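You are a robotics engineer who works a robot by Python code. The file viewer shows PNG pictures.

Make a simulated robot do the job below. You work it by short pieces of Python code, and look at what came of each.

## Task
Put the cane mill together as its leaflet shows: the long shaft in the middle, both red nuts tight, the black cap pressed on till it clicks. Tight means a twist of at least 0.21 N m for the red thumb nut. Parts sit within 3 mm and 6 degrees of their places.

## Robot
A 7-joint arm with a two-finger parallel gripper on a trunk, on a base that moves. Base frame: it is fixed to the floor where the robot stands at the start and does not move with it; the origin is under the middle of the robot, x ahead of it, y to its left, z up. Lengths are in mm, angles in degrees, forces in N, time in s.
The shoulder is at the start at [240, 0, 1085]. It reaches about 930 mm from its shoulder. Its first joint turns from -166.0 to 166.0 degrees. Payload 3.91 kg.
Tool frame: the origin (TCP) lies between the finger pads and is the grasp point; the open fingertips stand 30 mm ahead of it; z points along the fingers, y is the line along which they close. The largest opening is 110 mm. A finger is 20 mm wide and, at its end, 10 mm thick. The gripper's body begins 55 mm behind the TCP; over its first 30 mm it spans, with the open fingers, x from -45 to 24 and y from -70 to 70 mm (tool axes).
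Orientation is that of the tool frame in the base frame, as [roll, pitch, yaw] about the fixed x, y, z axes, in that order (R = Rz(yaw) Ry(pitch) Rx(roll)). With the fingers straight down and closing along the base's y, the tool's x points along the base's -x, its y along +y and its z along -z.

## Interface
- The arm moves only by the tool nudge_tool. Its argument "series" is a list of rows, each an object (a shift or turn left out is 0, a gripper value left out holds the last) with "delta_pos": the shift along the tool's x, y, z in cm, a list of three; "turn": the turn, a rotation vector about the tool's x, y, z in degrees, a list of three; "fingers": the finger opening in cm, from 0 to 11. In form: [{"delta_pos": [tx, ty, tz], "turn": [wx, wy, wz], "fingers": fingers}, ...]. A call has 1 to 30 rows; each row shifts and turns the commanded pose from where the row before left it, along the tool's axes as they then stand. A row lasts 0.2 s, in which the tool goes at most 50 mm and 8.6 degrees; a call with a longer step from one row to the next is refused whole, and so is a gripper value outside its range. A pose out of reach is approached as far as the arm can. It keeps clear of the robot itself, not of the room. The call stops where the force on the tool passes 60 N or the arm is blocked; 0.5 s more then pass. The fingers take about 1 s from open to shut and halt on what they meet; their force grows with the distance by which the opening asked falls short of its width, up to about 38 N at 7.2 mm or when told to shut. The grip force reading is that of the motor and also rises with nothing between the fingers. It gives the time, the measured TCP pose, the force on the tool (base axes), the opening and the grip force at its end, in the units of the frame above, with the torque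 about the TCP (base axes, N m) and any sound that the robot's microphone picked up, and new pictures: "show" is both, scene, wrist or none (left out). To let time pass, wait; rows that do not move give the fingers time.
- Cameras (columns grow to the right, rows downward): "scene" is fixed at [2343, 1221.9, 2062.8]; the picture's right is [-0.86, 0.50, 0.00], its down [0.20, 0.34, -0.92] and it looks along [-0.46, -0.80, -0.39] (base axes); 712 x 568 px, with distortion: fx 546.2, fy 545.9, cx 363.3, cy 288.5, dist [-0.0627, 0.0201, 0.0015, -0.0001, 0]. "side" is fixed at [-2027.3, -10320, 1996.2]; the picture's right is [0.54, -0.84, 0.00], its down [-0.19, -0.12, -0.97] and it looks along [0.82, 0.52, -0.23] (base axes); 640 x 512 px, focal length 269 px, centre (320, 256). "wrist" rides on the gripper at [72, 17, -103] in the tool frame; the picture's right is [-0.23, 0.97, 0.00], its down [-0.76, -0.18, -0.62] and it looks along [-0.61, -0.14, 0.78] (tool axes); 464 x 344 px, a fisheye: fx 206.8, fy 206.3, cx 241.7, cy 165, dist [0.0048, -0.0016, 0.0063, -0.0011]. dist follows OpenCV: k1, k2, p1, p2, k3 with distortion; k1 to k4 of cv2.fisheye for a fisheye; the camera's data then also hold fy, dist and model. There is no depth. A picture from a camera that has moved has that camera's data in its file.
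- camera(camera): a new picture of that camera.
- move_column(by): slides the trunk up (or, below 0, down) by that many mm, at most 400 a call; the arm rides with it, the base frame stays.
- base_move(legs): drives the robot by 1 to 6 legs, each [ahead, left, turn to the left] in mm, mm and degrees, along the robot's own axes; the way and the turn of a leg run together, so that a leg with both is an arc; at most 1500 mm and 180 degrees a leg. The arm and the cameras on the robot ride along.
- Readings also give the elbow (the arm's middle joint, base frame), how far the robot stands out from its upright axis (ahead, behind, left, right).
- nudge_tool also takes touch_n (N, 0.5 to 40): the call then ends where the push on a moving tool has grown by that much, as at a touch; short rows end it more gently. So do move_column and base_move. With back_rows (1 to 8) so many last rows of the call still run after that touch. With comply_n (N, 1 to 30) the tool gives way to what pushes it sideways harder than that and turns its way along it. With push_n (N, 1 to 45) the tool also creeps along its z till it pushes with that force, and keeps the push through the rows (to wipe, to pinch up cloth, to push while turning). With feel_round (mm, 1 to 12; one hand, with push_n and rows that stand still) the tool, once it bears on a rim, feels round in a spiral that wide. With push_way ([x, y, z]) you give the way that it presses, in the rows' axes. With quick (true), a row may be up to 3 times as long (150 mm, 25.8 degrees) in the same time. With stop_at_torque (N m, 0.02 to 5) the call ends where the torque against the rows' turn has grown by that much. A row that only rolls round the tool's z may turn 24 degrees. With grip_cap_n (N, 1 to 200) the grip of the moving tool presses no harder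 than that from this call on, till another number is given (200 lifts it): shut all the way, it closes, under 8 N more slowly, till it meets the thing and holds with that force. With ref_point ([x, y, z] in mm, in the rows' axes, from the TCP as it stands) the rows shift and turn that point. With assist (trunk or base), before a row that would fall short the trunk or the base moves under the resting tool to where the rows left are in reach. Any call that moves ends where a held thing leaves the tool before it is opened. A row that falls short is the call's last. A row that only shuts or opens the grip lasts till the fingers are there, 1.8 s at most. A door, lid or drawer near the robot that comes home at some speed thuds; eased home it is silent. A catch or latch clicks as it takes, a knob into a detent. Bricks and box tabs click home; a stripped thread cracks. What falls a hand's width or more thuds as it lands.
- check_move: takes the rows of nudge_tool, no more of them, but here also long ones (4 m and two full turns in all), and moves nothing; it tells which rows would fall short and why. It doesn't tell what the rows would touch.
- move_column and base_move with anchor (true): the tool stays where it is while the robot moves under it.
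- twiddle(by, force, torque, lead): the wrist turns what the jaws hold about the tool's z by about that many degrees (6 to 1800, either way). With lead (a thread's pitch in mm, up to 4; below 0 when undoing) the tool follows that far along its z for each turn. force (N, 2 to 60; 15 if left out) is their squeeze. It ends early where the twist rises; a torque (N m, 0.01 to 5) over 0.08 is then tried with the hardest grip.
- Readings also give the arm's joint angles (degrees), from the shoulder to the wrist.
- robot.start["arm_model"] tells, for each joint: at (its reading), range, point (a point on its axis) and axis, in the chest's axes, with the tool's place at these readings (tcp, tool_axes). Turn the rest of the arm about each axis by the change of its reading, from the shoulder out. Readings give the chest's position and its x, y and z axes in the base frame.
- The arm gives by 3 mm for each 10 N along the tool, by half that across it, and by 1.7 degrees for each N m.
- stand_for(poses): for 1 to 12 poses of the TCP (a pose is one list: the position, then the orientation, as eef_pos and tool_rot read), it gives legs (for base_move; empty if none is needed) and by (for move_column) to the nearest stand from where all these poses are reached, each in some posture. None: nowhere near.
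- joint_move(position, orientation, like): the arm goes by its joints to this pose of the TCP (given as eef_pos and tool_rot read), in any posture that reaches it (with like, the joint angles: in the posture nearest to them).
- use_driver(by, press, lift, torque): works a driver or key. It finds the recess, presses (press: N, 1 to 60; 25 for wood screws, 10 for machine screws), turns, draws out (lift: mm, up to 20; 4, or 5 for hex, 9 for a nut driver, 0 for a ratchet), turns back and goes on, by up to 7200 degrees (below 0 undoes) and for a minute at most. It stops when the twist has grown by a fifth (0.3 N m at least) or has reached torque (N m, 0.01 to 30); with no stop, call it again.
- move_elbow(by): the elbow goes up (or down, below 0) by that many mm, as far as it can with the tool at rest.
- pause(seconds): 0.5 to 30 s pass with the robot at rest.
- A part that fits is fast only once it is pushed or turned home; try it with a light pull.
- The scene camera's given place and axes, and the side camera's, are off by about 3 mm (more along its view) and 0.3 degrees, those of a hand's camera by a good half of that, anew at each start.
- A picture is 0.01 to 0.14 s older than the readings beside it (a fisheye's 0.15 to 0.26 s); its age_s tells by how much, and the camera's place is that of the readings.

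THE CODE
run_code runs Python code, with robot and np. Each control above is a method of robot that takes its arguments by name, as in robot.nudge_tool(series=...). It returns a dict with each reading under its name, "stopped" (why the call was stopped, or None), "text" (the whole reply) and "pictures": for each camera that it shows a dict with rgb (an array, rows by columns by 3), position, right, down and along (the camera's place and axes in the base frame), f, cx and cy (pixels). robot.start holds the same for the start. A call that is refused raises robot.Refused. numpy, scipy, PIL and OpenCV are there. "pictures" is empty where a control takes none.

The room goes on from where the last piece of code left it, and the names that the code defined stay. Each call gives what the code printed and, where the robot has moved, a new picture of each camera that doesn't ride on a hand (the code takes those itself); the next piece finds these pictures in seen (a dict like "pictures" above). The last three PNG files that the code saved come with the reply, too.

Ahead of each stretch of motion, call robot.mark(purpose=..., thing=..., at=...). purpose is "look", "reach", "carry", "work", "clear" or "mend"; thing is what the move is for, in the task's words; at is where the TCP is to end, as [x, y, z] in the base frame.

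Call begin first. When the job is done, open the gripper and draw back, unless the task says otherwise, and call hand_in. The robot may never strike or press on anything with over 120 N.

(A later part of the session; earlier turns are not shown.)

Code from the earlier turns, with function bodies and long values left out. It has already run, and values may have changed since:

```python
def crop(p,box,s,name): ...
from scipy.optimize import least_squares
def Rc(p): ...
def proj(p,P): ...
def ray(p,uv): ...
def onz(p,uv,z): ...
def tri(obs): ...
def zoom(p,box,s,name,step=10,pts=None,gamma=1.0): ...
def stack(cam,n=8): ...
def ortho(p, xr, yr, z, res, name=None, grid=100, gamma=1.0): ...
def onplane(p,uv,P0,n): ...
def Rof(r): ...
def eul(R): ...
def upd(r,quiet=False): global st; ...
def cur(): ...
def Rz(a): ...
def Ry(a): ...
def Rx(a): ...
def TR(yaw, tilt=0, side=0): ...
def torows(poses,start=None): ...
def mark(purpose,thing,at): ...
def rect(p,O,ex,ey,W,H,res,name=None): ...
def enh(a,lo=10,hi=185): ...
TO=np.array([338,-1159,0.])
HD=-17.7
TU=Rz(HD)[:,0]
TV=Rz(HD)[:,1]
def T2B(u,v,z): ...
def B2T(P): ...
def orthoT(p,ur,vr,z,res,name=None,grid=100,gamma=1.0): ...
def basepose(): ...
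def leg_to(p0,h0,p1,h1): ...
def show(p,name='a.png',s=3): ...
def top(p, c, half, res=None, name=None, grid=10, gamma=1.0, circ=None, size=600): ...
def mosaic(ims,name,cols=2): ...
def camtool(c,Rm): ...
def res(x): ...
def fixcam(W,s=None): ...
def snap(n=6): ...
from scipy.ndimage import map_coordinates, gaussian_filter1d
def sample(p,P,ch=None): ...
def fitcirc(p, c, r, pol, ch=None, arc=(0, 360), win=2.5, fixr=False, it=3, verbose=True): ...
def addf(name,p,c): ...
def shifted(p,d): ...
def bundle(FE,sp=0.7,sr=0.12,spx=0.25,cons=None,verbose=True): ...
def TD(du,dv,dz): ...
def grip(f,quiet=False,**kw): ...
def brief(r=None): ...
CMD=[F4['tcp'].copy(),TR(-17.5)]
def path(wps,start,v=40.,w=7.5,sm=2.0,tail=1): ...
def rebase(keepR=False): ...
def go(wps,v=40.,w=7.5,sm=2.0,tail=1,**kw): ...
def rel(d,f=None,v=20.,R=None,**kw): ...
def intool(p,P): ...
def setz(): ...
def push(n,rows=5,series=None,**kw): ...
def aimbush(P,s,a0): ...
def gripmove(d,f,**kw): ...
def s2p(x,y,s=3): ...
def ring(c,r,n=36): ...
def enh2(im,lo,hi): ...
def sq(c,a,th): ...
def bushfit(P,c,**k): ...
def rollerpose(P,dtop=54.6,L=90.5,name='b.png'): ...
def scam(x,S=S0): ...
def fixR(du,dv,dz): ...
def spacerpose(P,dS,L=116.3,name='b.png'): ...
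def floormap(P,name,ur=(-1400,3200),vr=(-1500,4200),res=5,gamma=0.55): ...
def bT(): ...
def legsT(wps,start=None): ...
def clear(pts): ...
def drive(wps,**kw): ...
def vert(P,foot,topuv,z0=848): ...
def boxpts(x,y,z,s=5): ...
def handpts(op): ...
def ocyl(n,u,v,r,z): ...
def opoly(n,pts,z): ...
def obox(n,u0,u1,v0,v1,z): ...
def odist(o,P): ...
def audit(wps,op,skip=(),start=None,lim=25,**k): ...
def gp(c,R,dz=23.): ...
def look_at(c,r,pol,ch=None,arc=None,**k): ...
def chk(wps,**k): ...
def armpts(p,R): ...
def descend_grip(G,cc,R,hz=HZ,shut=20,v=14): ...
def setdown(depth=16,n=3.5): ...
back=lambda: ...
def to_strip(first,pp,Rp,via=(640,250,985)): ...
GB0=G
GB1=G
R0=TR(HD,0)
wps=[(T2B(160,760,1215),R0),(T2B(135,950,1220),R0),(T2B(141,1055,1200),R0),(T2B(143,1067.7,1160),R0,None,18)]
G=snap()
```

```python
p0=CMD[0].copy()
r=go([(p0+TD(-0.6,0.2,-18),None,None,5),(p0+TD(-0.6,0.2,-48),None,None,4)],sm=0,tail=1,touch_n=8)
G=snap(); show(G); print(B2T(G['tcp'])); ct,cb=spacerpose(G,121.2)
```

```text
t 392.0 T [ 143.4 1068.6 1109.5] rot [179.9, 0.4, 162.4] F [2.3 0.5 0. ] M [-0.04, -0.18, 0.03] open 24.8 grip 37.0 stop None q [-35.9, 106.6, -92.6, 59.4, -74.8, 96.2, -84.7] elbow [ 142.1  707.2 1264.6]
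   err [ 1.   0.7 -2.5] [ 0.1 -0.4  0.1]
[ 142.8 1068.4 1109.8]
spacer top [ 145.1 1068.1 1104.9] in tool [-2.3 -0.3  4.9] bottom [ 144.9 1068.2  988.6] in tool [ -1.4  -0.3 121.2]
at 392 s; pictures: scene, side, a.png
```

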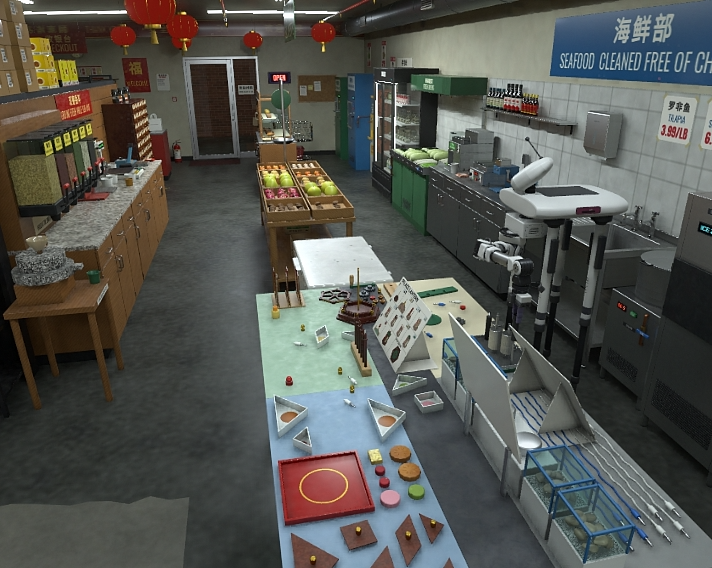

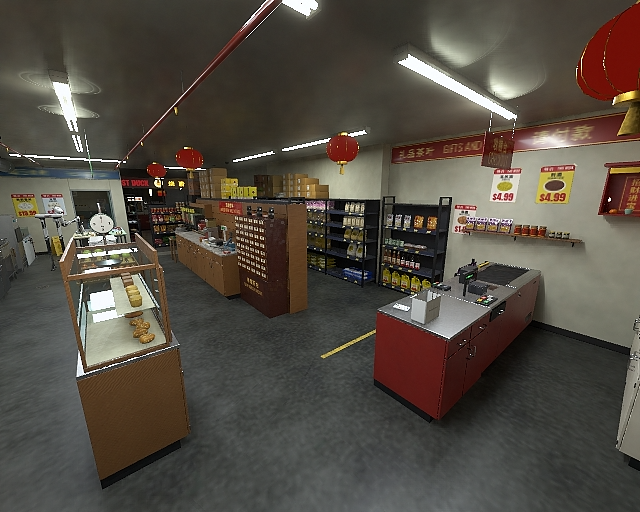

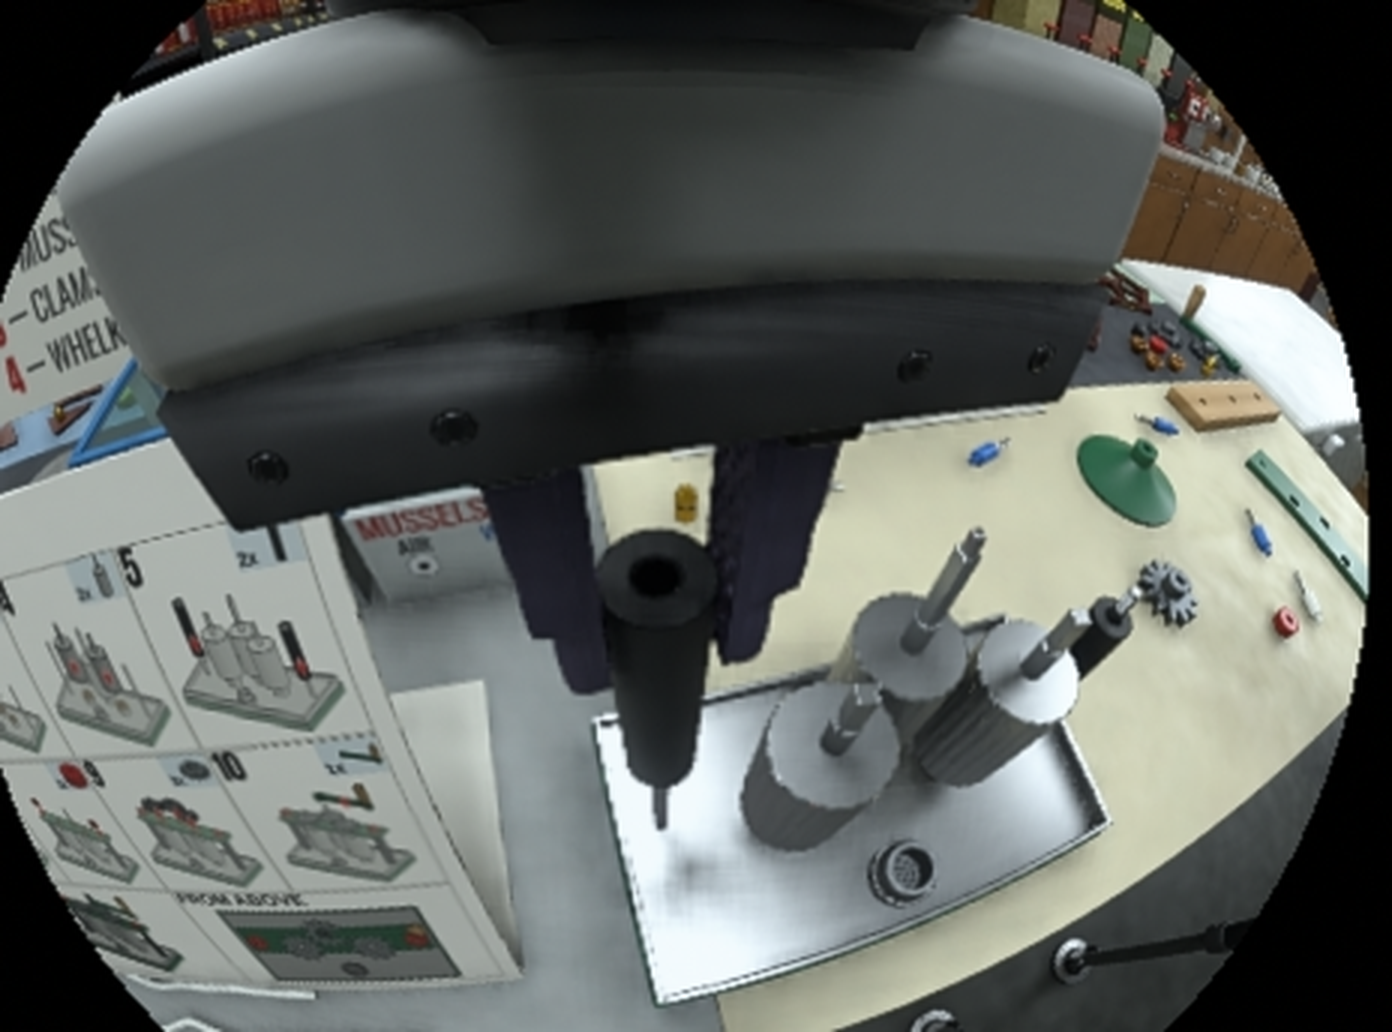

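```python
p0=CMD[0].copy()
r=go([(p0+TD(0.6,0.1,-20),None,None,5),(p0+TD(0.6,0.1,-108),None,None,5),(p0+TD(0.6,0.1,-122),None,None,3.5)],sm=0,tail=0,touch_n=12)
G=snap(); show(G); print(B2T(G['tcp'])); GL3=G
```

```text
t 397.4 T [ 144.1 1066.7  992.6] rot [179.9, 0.2, 162.5] F [0.5 0.5 6.1] M [-0.05, -0.01, 0.03] open 24.8 grip 37.1 stop None q [-33.9, 97.9, -97.3, 65.1, -79.9, 86.8, -82.2] elbow [ 155.5  707.  1210.7]
   err [ 1.1 -1.3  2.6] [ 0.1 -0.2  0.2]
[ 143.8 1066.7  993.9]
at 397 s; pictures: scene, side, a.png
```

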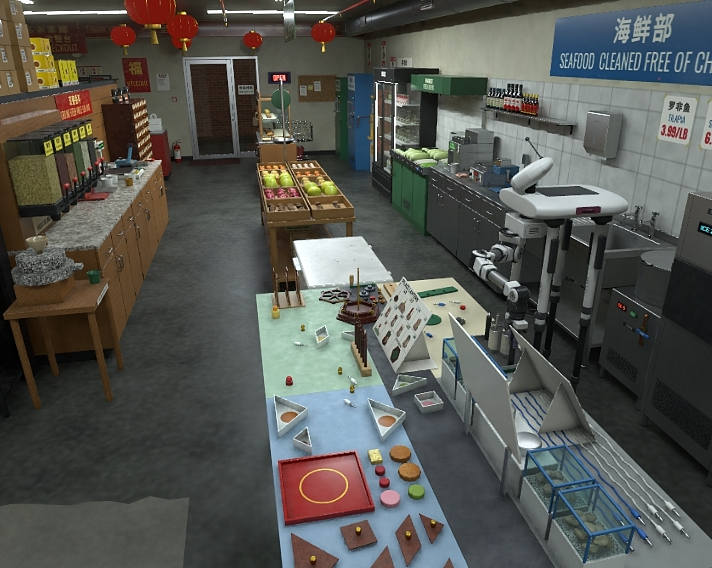

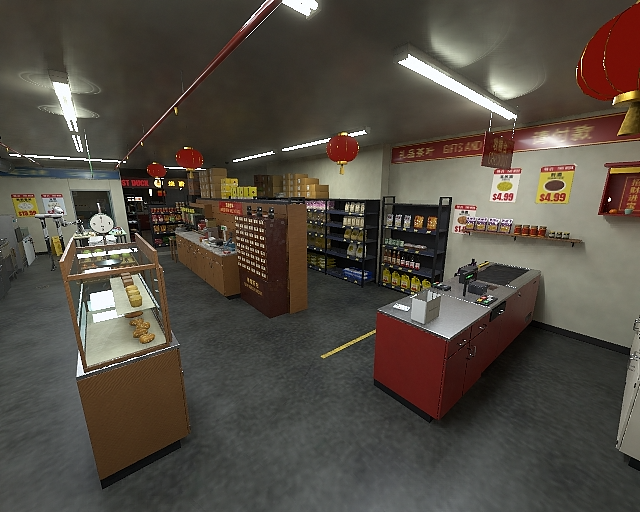

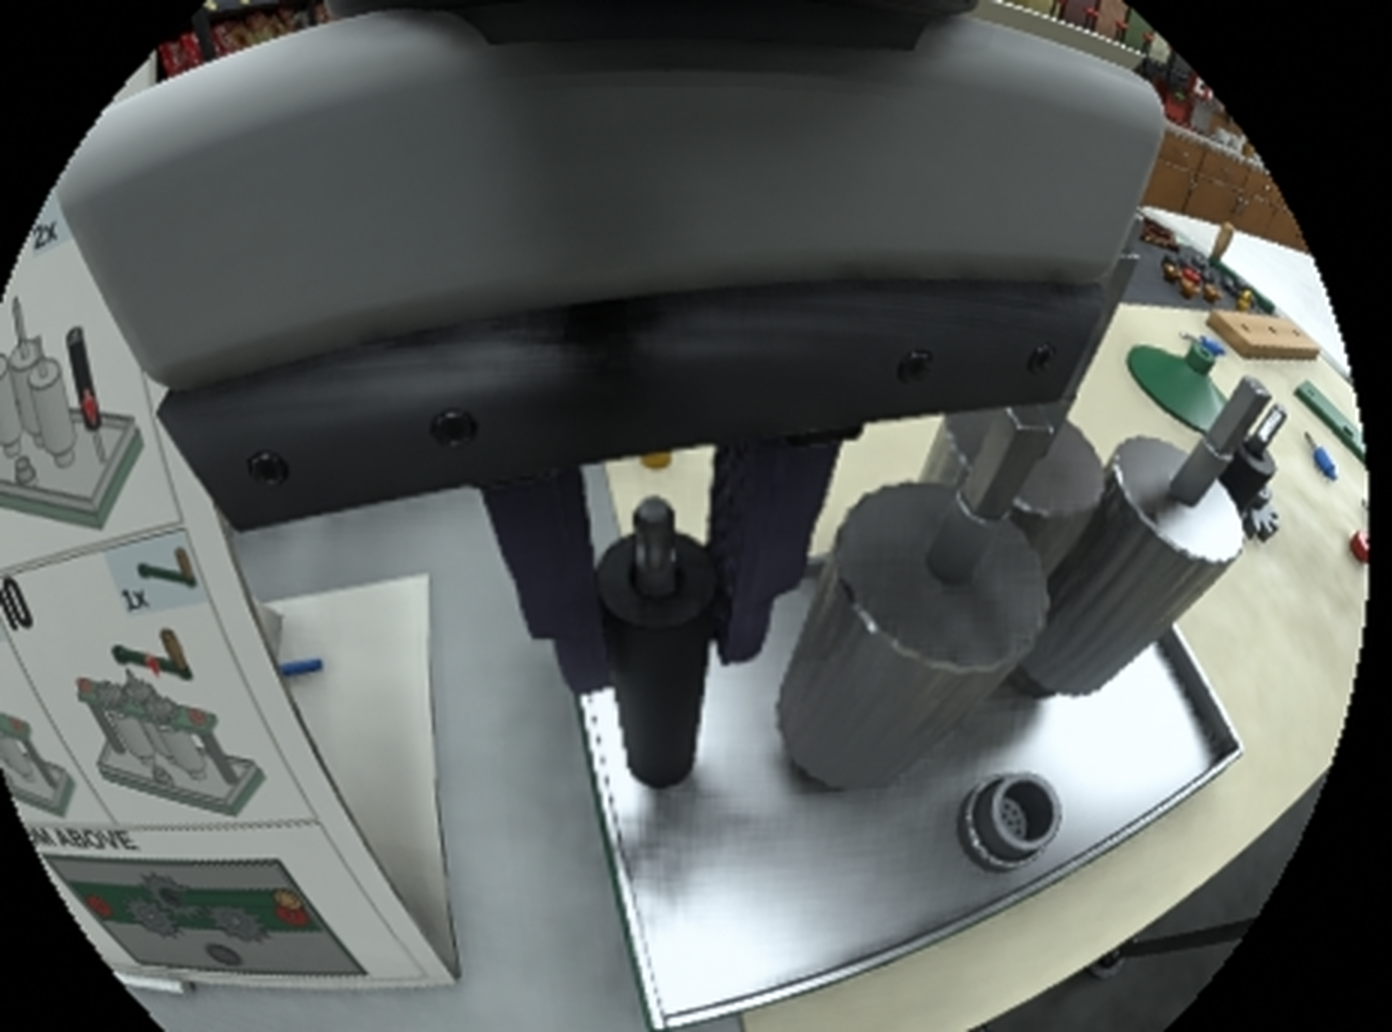

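```python
CMD[0]=G['tcp'].copy()
mark('clear','second spacer',T2B(144,1060,1120))
grip(33,quiet=True); brief()
G=snap(); GL4=G
ocyl('spacerL',144,1067.7,13,989)
# bridge from the two passing pictures
FE={'h1':[(GB0,s2p(541,701)),(GB1,s2p(868,652))],'h2':[(GB0,s2p(709,985)),(GB1,s2p(1050,881))],
    'c1':[(GB0,s2p(506,696)),(GB1,s2p(833,654))],'c2':[(GB0,s2p(692,1021)),(GB1,s2p(1040,916))],'c3':[(GB0,s2p(766,977)),(GB1,s2p(1086,868))]}
for k in FE: X,e=tri(FE[k]); print(k,B2T(X),e)
orthoT(GB1,(30,340),(140,300),858,0.35,'b.png',grid=20)
CMD[0]=G['tcp'].copy()
Rb=TR(HD-168.6,0)
ph=T2B(186,224.5,935)
wps=[(CMD[0]+TD(0,0,60),None,None,28),(T2B(150,1050,1125),None),(T2B(195,820,1135),TR(HD-40,0)),(T2B(235,560,1090),TR(HD-100,0),80),(T2B(210,310,1010),TR(HD-155,0)),(ph,Rb,None,25)]
audit(wps,33); chk(wps+[(T2B(186,224.5,880),Rb)])
```

```text
t 398.8 T [ 144.2 1066.7  992.6] rot [179.9, 0.2, 162.5] F [ 0.2 -0.2  0.3] M [0.01, 0.02, 0.0] open 32.9 grip 0.0 stop None q [-33.9, 98.0, -97.3, 65.2, -79.9, 86.9, -82.2] elbow [ 155.5  707.  1210.7]
h1 [300.7 248.7 861. ] [array([-0., -0.]), array([0., 0.])]
h2 [ 69.1 201.5 859.1] [array([0. , 0.1]), array([-0. , -0.1])]
c1 [312.9 274.4 856.9] [array([-0.1, -0.7]), array([0.1, 0.7])]
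c2 [ 49.2 219.8 854.5] [array([0. , 0.2]), array([-0. , -0.1])]
c3 [ 60.2 165.8 857.7] [array([-0., -0.]), array([0., 0.])]
rows 33 max stretch 649 {('shaftL', 'hand'): (24, 2), ('rolL', 'hand'): (4, 0), ('rodL', 'hand'): (11, 0), ('mill leaflet', 'hand'): (23, 0), ('spacerL', 'hand'): (2, 0)}
in reach
at 399 s; pictures: scene, side, b.png
```

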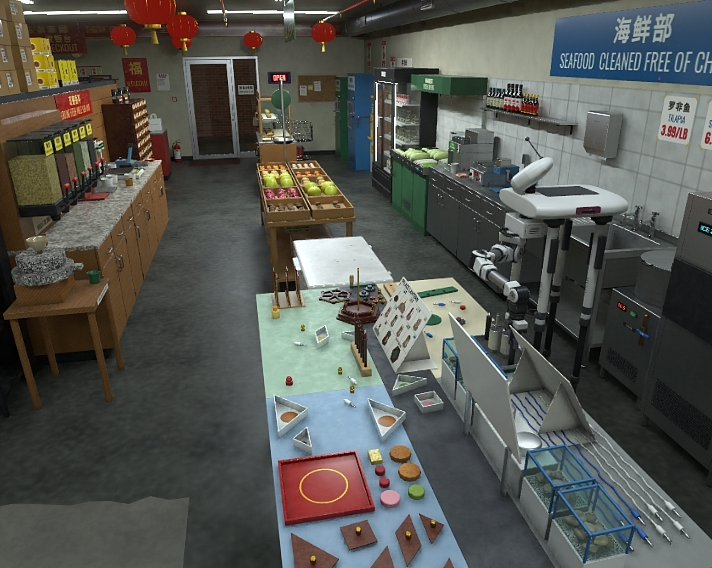

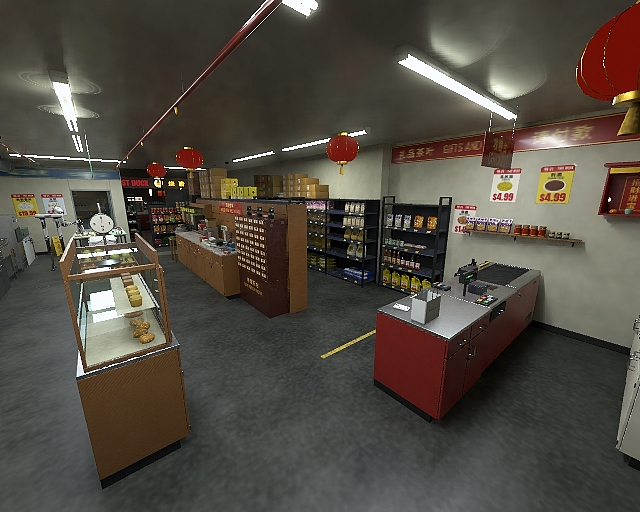

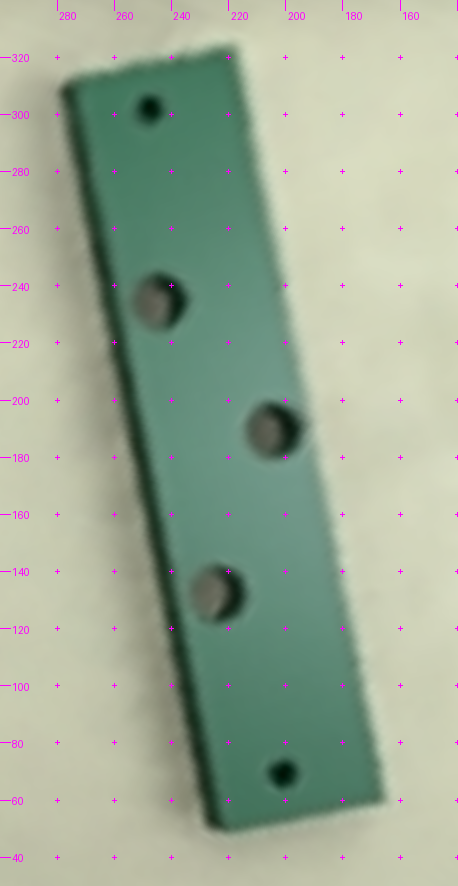

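```python
ph=T2B(186.5,219.5,930)
wps=[(CMD[0]+TD(0,0,60),None,None,28),(T2B(150,1050,1125),None),(T2B(195,820,1135),TR(HD-45,0)),(T2B(235,560,1090),TR(HD-105,0),80),(T2B(210,310,1010),TR(HD-158,0)),(ph,Rb,None,28)]
print(len(path(wps,CMD,v=45,w=8.3,tail=0)))
audit(wps,33,v=45,w=8.3); chk(wps,v=45,w=8.3)
mark('reach','bridge',T2B(186.5,219.5,882))
go(wps,v=45,w=8.3,tail=0)
G=snap(); show(G); GB2=G; print(B2T(G['tcp']))
orthoT(G,(90,340),(150,300),858,0.28,'b.png',grid=10)
```

```text
30
rows 31 max stretch 649 {('shaftL', 'hand'): (23, 2), ('rolL', 'hand'): (4, 0), ('rodL', 'hand'): (11, 0), ('mill leaflet', 'hand'): (23, 0), ('spacerL', 'hand'): (2, 0)}
in reach
t 405.2 T [186.8 220.1 926.3] rot [179.9, -0.2, -6.0] F [-0.3 -0.3 -0.1] M [-0.01, 0.0, -0.02] open 79.8 grip 0.1 stop None q [101.2, 96.1, -98.7, 123.8, -89.8, 79.3, 10.3] elbow [-155.8  121.7 1199.5]
   err [ 0.3  0.6 -3.7] [-0.1 -0.2  0.3]
[186.6 220.3 926.7]
at 405 s; pictures: scene, side, a.png, b.png
```

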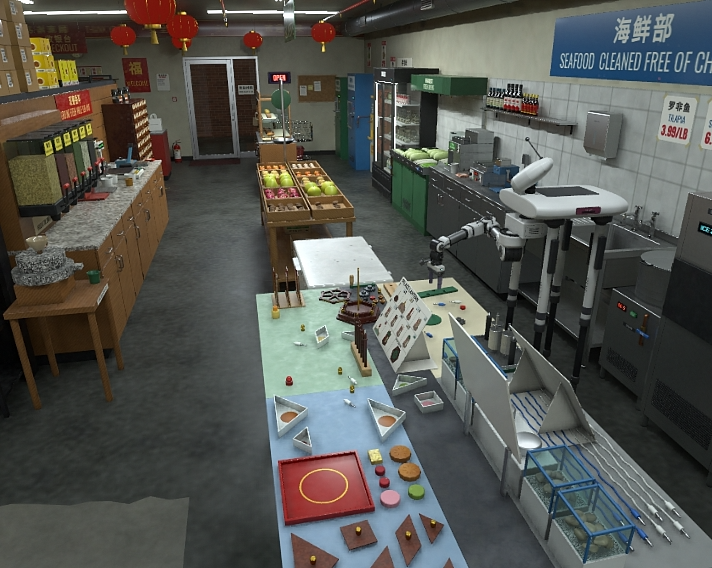

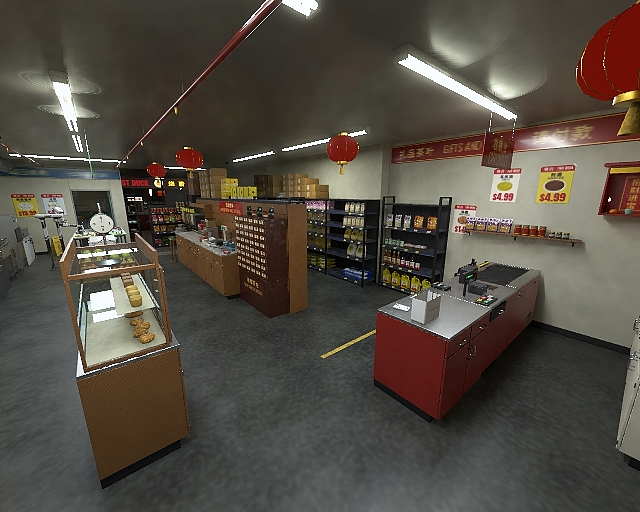

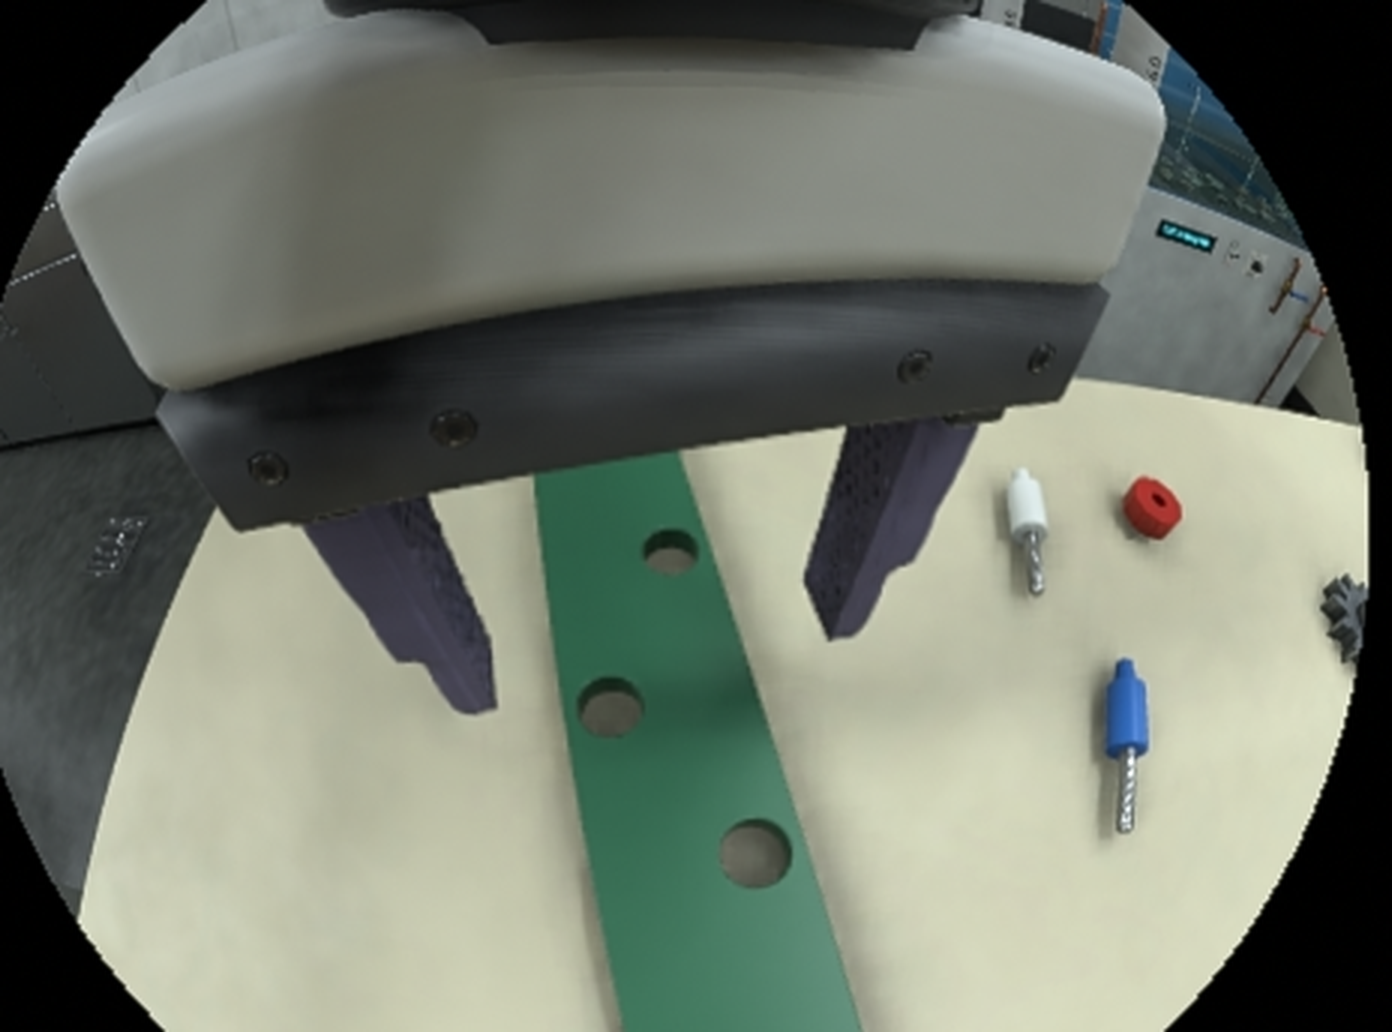

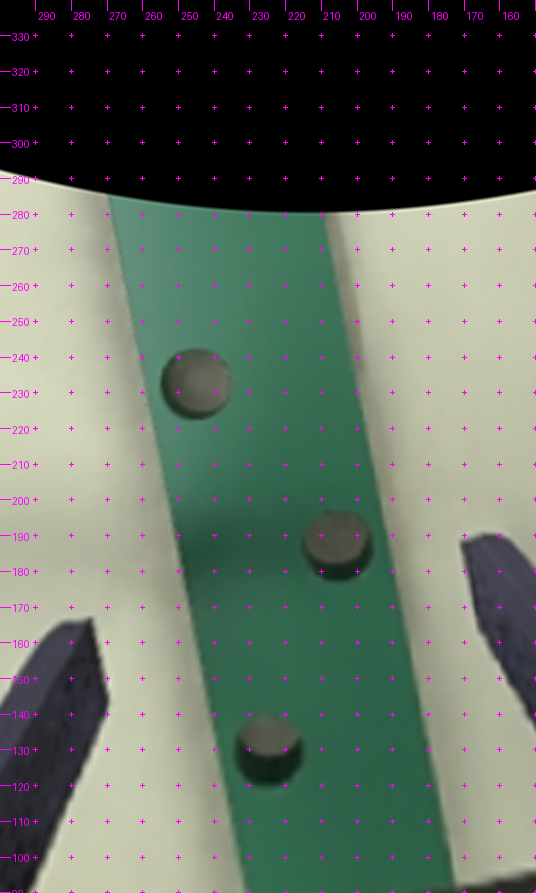

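```python
def edgeline(G,p0,p1,z,pol,ch,w=3.):
    p0=np.array(p0,float); p1=np.array(p1,float); e=(p1-p0)/np.linalg.norm(p1-p0); n=np.array([-e[1],e[0]])
    ts=np.linspace(0,np.linalg.norm(p1-p0),40); rs=np.arange(-w,w+.01,0.1)
    Q=p0+ts[:,None,None]*e+rs[None,:,None]*n
    P=TO+Q[...,0:1]*TU+Q[...,1:2]*TV+np.array([0,0,z])
    g=gaussian_filter1d(sample(G,P,ch),3,axis=1,order=1,mode='nearest')*pol
    off=rs[g.argmax(1)]
    s=least_squares(lambda x:x[0]+x[1]*ts-off,[0,0],loss='soft_l1',f_scale=0.2)
    a=p0+s.x[0]*n; b=p1+(s.x[0]+s.x[1]*ts[-1])*n
    return a,b,np.degrees(np.arctan2(*(b-a)[::-1])),np.std(s.fun)
GRN=[-1,1,0]
for z in (858,860):
    H=[fitcirc(GB2,(c[0],c[1],z),10,1,GRN,win=2.5,verbose=False) for c in ((232.5,245.2),(187.3,205.3),(130.5,224.7))]
    print(z,[(np.round(h[0],2),round(h[1],2)) for h in H])
    A_,M_,B_=[h[0][:2] for h in H]; print(np.linalg.norm(A_-B_),np.linalg.norm(A_-M_),np.linalg.norm(B_-M_),np.degrees(np.arctan2(*(A_-B_)[::-1])))
    print(edgeline(GB2,(100,233),(275,268),z,-1,GRN)); print(edgeline(GB2,(100,174),(275,208),z,1,GRN))
```

```text
858 [(array([232.5, 245.1, 858. ]), np.float64(9.73)), (array([187.1, 205.3, 858. ]), np.float64(9.82)), (array([129.7, 224.9, 858. ]), np.float64(9.81))]
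104.75781803988518 60.34128960425129 60.65661782285095 11.128349369549952
(array([100. , 233.1]), array([275. , 267.8]), np.float64(11.206022904515795), np.float64(0.18543500253636316))
(array([100. , 174.1]), array([274.9, 208.6]), np.float64(11.168389666038067), np.float64(0.14454831154947692))
860 [(array([232.8, 244.8, 860. ]), np.float64(9.62)), (array([188. , 205.5, 860. ]), np.float64(9.7)), (array([131.2, 224.8, 860. ]), np.float64(9.69))]
103.54333241582074 59.63553092707123 59.9509676196896 11.126709810066576
(array([100.1, 232.6]), array([275.1, 267.3]), np.float64(11.219583736173844), np.float64(0.15354068463385054))
(array([ 99.9, 174.3]), array([274.9, 208.7]), np.float64(11.130592127826358), np.float64(0.11394961215489968))
at 405 s; pictures: none, as the robot has not moved
```

```python
CMD[0]=G['tcp'].copy()
fixR(0.1,0.2,-0.5)
Rb2=CMD[1].copy()
go([(T2B(185,220.3,895),Rb2,72,16),(T2B(185,220.3,882),Rb2,None,7)],tail=1)
G=snap(); show(G); GB3=G; print(B2T(G['tcp']))
def bridgeholes(G,z,guess):
    return [fitcirc(G,(c[0],c[1],z),9.7,1,GRN,win=2.5,verbose=False) for c in guess]
H=bridgeholes(G,859.6,((232.7,244.9),(187.8,205.5),(130.9,224.8))); print([(np.round(h[0],2),round(h[1],2),np.round(intool(G,T2B(*h[0])),1)) for h in H])
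print(edgeline(G,(140,240.5),(255,263),859.6,-1,GRN)); print(edgeline(G,(140,182),(255,204.5),859.6,1,GRN))
```

```text
t 406.8 T [184.5 221.2 882.9] rot [179.9, -0.2, -6.0] F [-0.8 -0.4 -0.3] M [-0.01, 0.0, 0.02] open 72.1 grip 0.0 stop None q [100.3, 93.2, -104.2, 123.0, -95.3, 76.3, 11.0] elbow [-153.7  117.  1174.8]
   err [-0.5  0.9  0.9] [-0.2 -0.4  0.8]
[185.2 220.5 883.3]
[(array([232.2, 246.7, 859.6]), np.float64(9.82), array([ 51.3, -16.2,  23.9])), (array([186.7, 206.4, 859.6]), np.float64(9.98), array([-1.4, 14. , 23.7])), (array([129. , 225.8, 859.6]), np.float64(9.88), array([-54. , -16.7,  23.4]))]
(array([139.7, 242.2]), array([254.5, 265.5]), np.float64(11.451181748393692), np.float64(0.11522742647700959))
(array([139.9, 182.7]), array([254.7, 206. ]), np.float64(11.447923543335914), np.float64(0.10082927670326734))
at 407 s; pictures: scene, side, a.png
```

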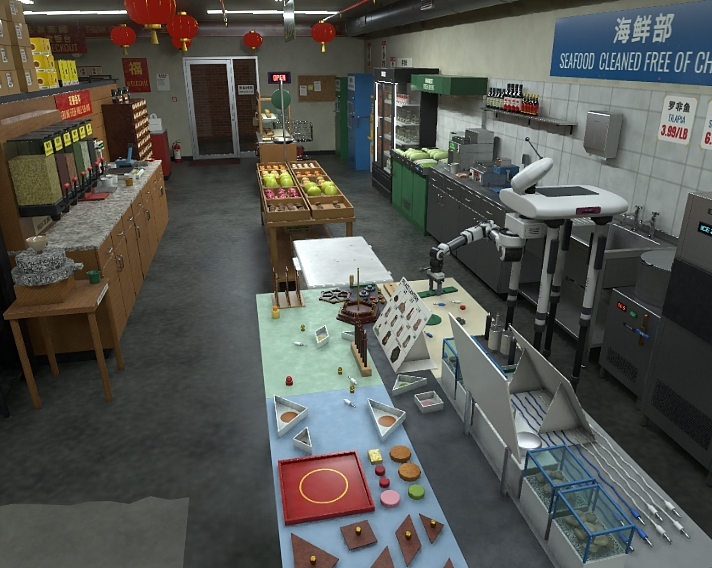

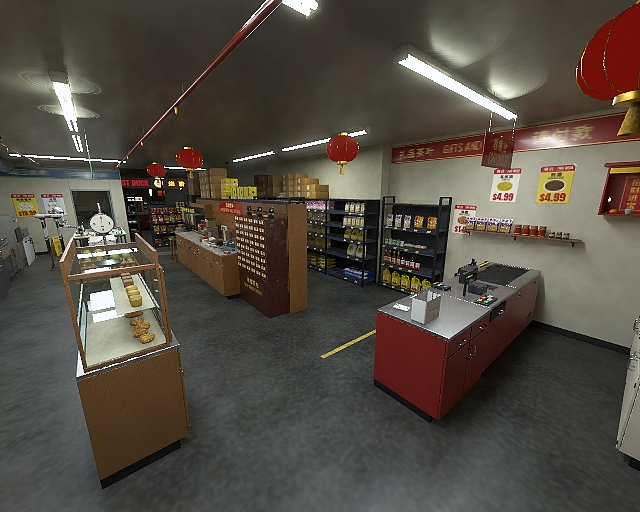

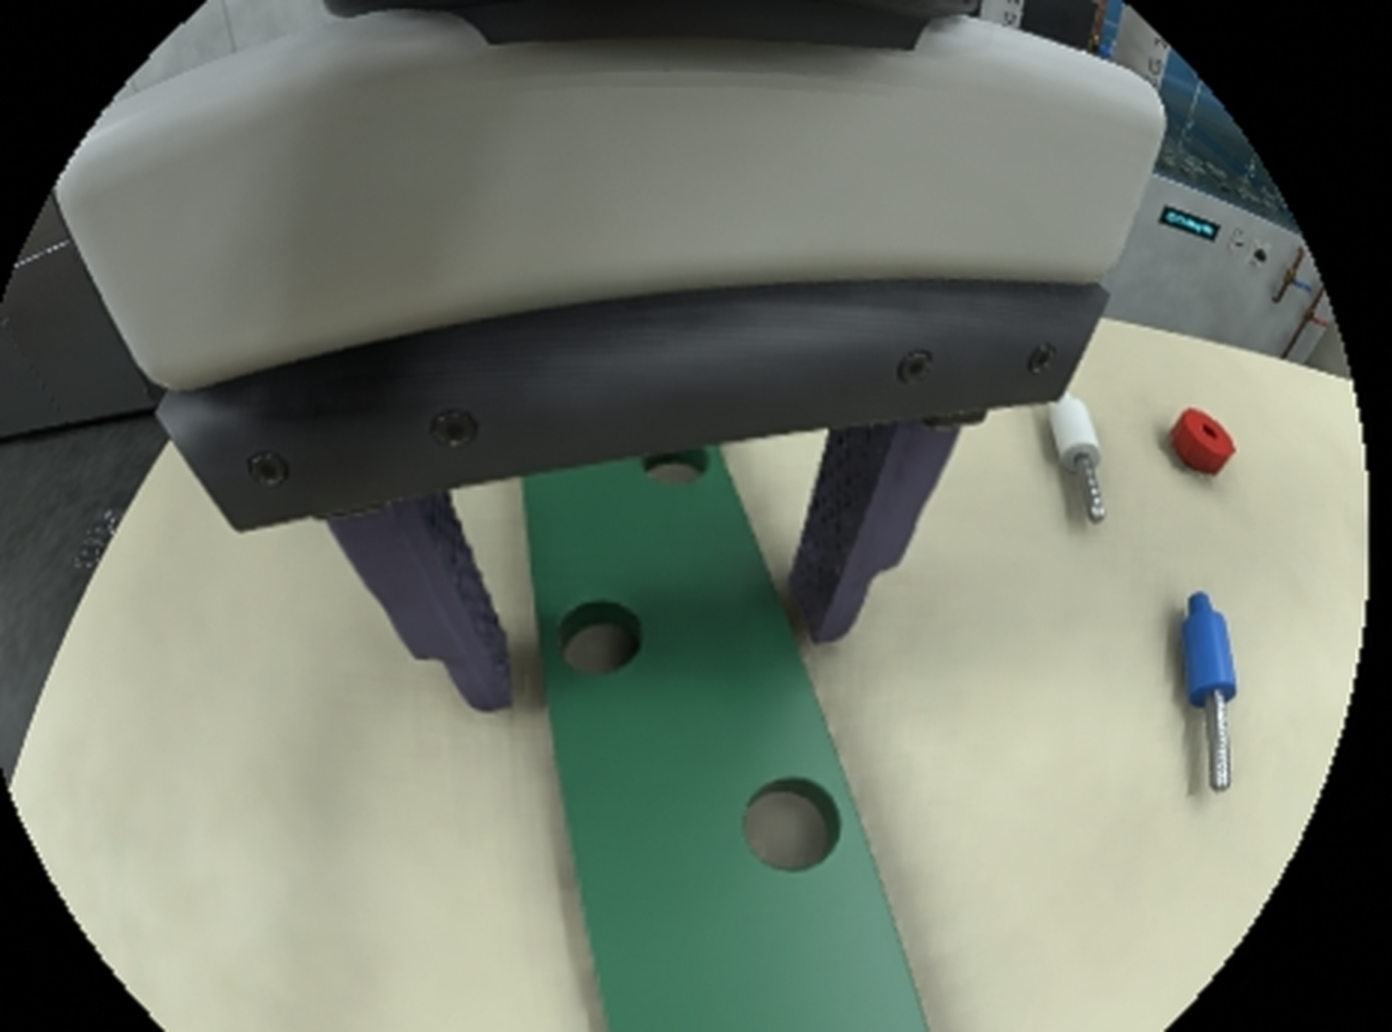

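```python
gripmove((-0.5,0.8,-2),46)
G=snap(); show(G); GB4=G; print(B2T(G['tcp']))
for z in (859.6,861):
    H=bridgeholes(G,z,((232.2,246.),(186.9,206.2))); print([(np.round(h[0],2),round(h[1],2),np.round(intool(G,T2B(*h[0])),1)) for h in H], np.linalg.norm(H[0][0]-H[1][0]))
    a=edgeline(G,(205,254.7),(255,264.7),z,-1,GRN); b=edgeline(G,(205,195.8),(255,205.8),z,1,GRN); print(a,b)
```

```text
t 407.9 T [184.6 222.  880.3] rot [179.9, -0.2, -6.0] F [ 1.5 -0.3  3.6] M [0.05, 0.16, 0.04] open 58.0 grip 38.0 stop None q [100.3, 93.1, -104.4, 123.1, -95.5, 76.1, 11.2] elbow [-152.   120.8 1175.2]
[185.  222.  881.7]
[(array([232.7, 247.3, 859.6]), np.float64(9.87), array([ 51.8, -15.3,  22.2])), (array([187.1, 207. , 859.6]), np.float64(10.02), array([-1.1, 15. , 22.1]))] 60.86873051865724
(array([204.7, 256. ]), array([254.7, 266.2]), np.float64(11.467975704296117), np.float64(0.08692388114962667)) (array([204.9, 196.3]), array([254.9, 206.4]), np.float64(11.411170403987814), np.float64(0.06575058611634878))
[(array([233., 247., 861.]), np.float64(9.75), array([ 52. , -14.9,  20.8])), (array([187.9, 207.2, 861. ]), np.float64(9.91), array([-0.2, 15. , 20.7]))] 60.18065987714581
(array([204.8, 255.6]), array([254.8, 265.7]), np.float64(11.441255432302645), np.float64(0.07765604719395376)) (array([204.9, 196.5]), array([254.8, 206.6]), np.float64(11.463898715982818), np.float64(0.06430245920034862))
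at 408 s; pictures: scene, side, a.png
```

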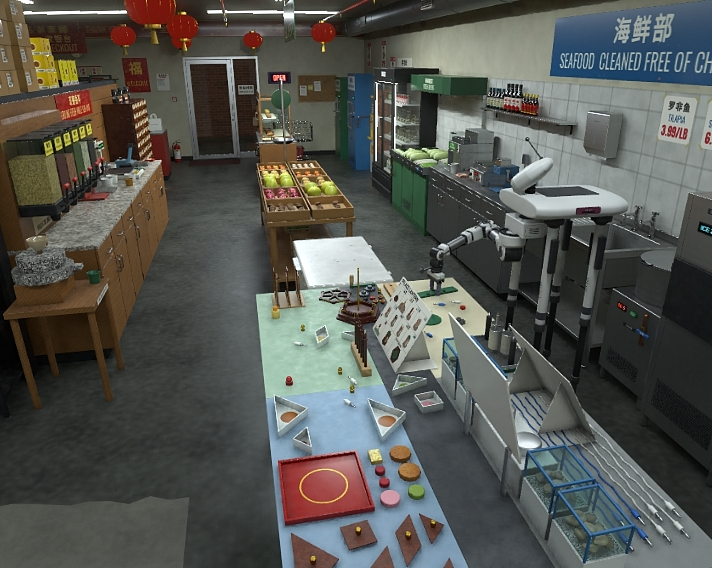

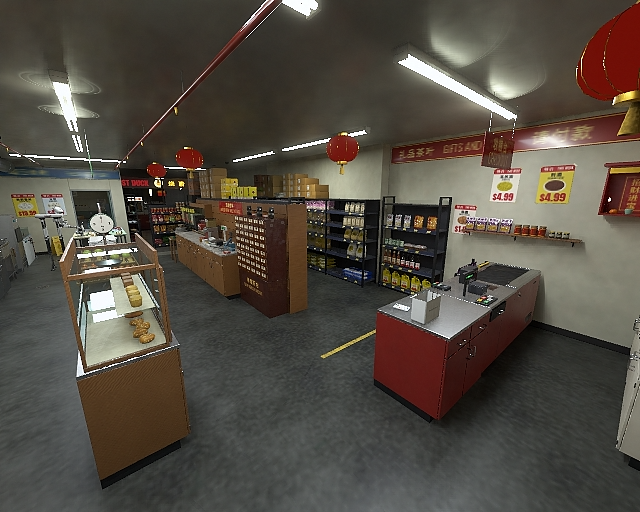

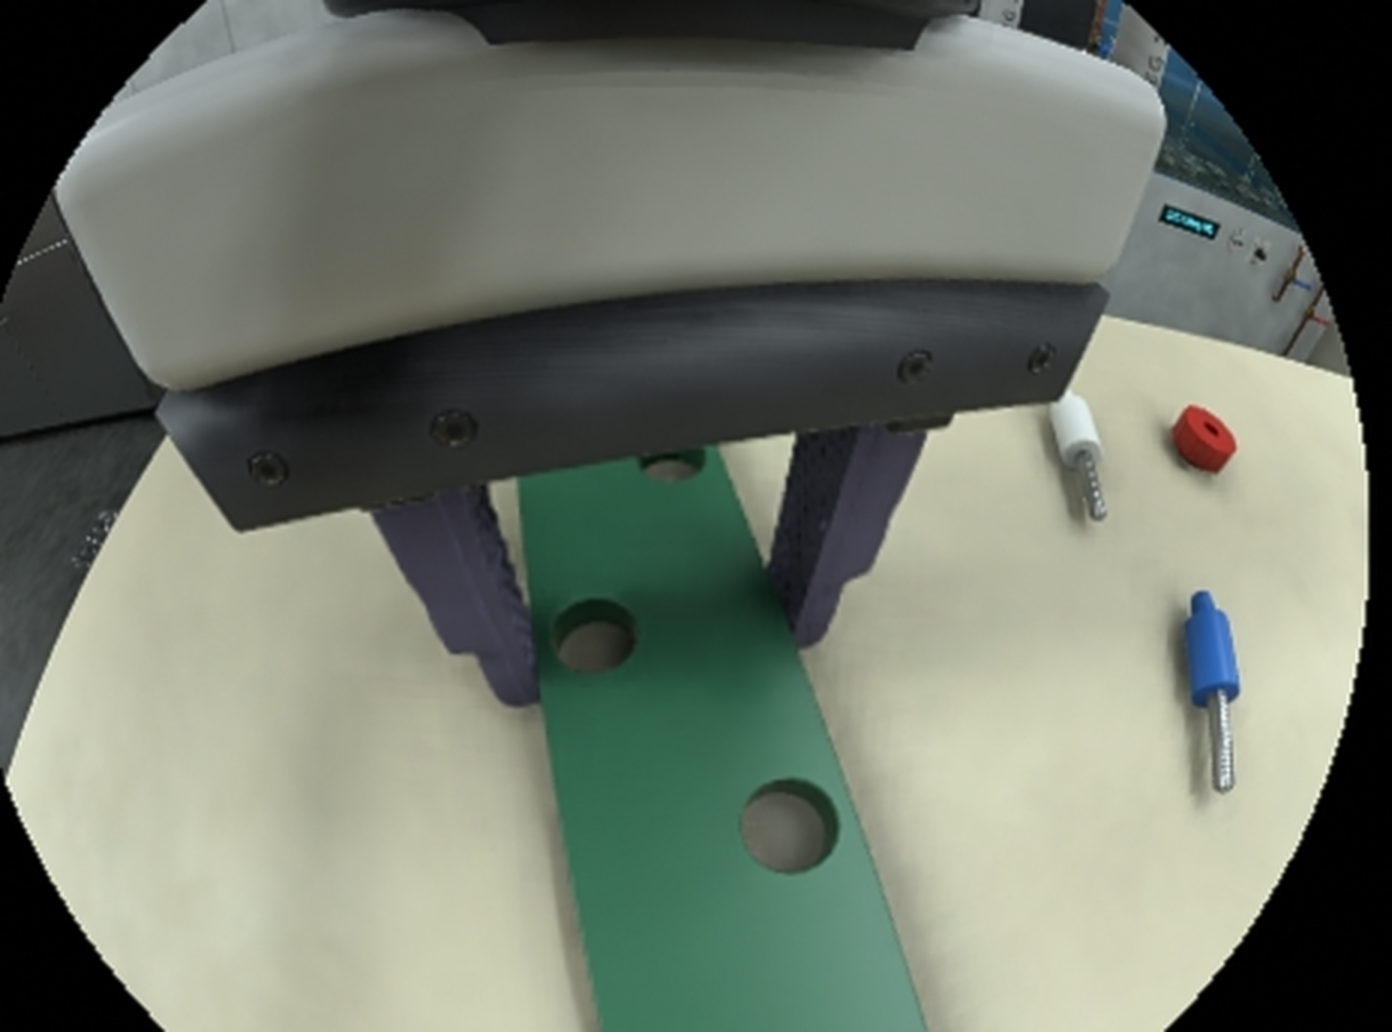

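```python
CMD[0]=G['tcp'].copy(); CMD[1]=G['R'].copy()
Rm=TR(HD-89.2,0)
wps=[(CMD[0]+TD(0,0,40),None,None,18),(T2B(205,300,1020),TR(HD-160,0)),(T2B(230,520,1115),TR(HD-135,0)),(T2B(195,760,1135),TR(HD-102,0)),(T2B(155,920,1130),Rm),(T2B(150.3,950,1112),Rm,None,16)]
audit(wps,58,v=36); chk(wps+[(T2B(150.3,950,1020),Rm)],v=36)
mark('carry','bridge',T2B(150.3,950,1021))
go(wps,v=36)
G=snap(); show(G); GB5=G; print(B2T(G['tcp']))
def bridgepose(G,zt=20.7,name='b.png'):
    out=[]
    for x,y in ((-0.2,15.),(52,-14.9)):
        c=B2T(G['tcp']+G['R']@np.array([x,y,zt])); cc,r=fitcirc(G,c,9.85,0,GRN,win=2,fixr=True,verbose=False); out.append(cc); print('hole',np.round(cc,2),np.round(intool(G,T2B(*cc)),1))
    ed=[]
    for y,pol in ((29,1),(-29,1)):
        a=B2T(G['tcp']+G['R']@np.array([15,y,zt])); b=B2T(G['tcp']+G['R']@np.array([80,y,zt]))
        e=edgeline(G,a[:2],b[:2],a[2],1 if y>0 else -1,GRN,w=2); ed.append(e); print('edge',np.round(e[0],1),np.round(e[1],1),round(e[2],2),round(e[3],2))
    return out,ed
o,ed=bridgepose(G)
orthoT(G,(100,200),(880,1050),o[0][2],0.2,'b.png',grid=10)
```

```text
rows 29 max stretch 563 {('shaftM', 'hand'): (18, 27)}
in reach
t 413.9 T [ 153.1  949.8 1111.3] rot [-179.9, 0.3, 72.8] F [ 0.   0.5 -5.3] M [-0.01, 0.02, 0.01] open 58.0 grip 37.6 stop None q [-13.9, 109.3, -87.3, 88.4, -70.6, 93.3, 12.5] elbow [ 199.9  592.4 1287.5]
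   err [ 2.8 -0.2 -0.7] [-0.3  0.1 -0.3]
[ 153.8  950.  1111.5]
hole [ 168.8  950.1 1090.7] [ 0.1 15.  20.7]
hole [ 138.4 1001.8 1090.6] [ 51.9 -15.   20.7]
edge [182.6 965.2] [ 182.1 1030.2] 90.41 0.1
edge [124.6 964.7] [ 124.3 1029.7] 90.23 0.07
at 414 s; pictures: scene, side, a.png, b.png
```

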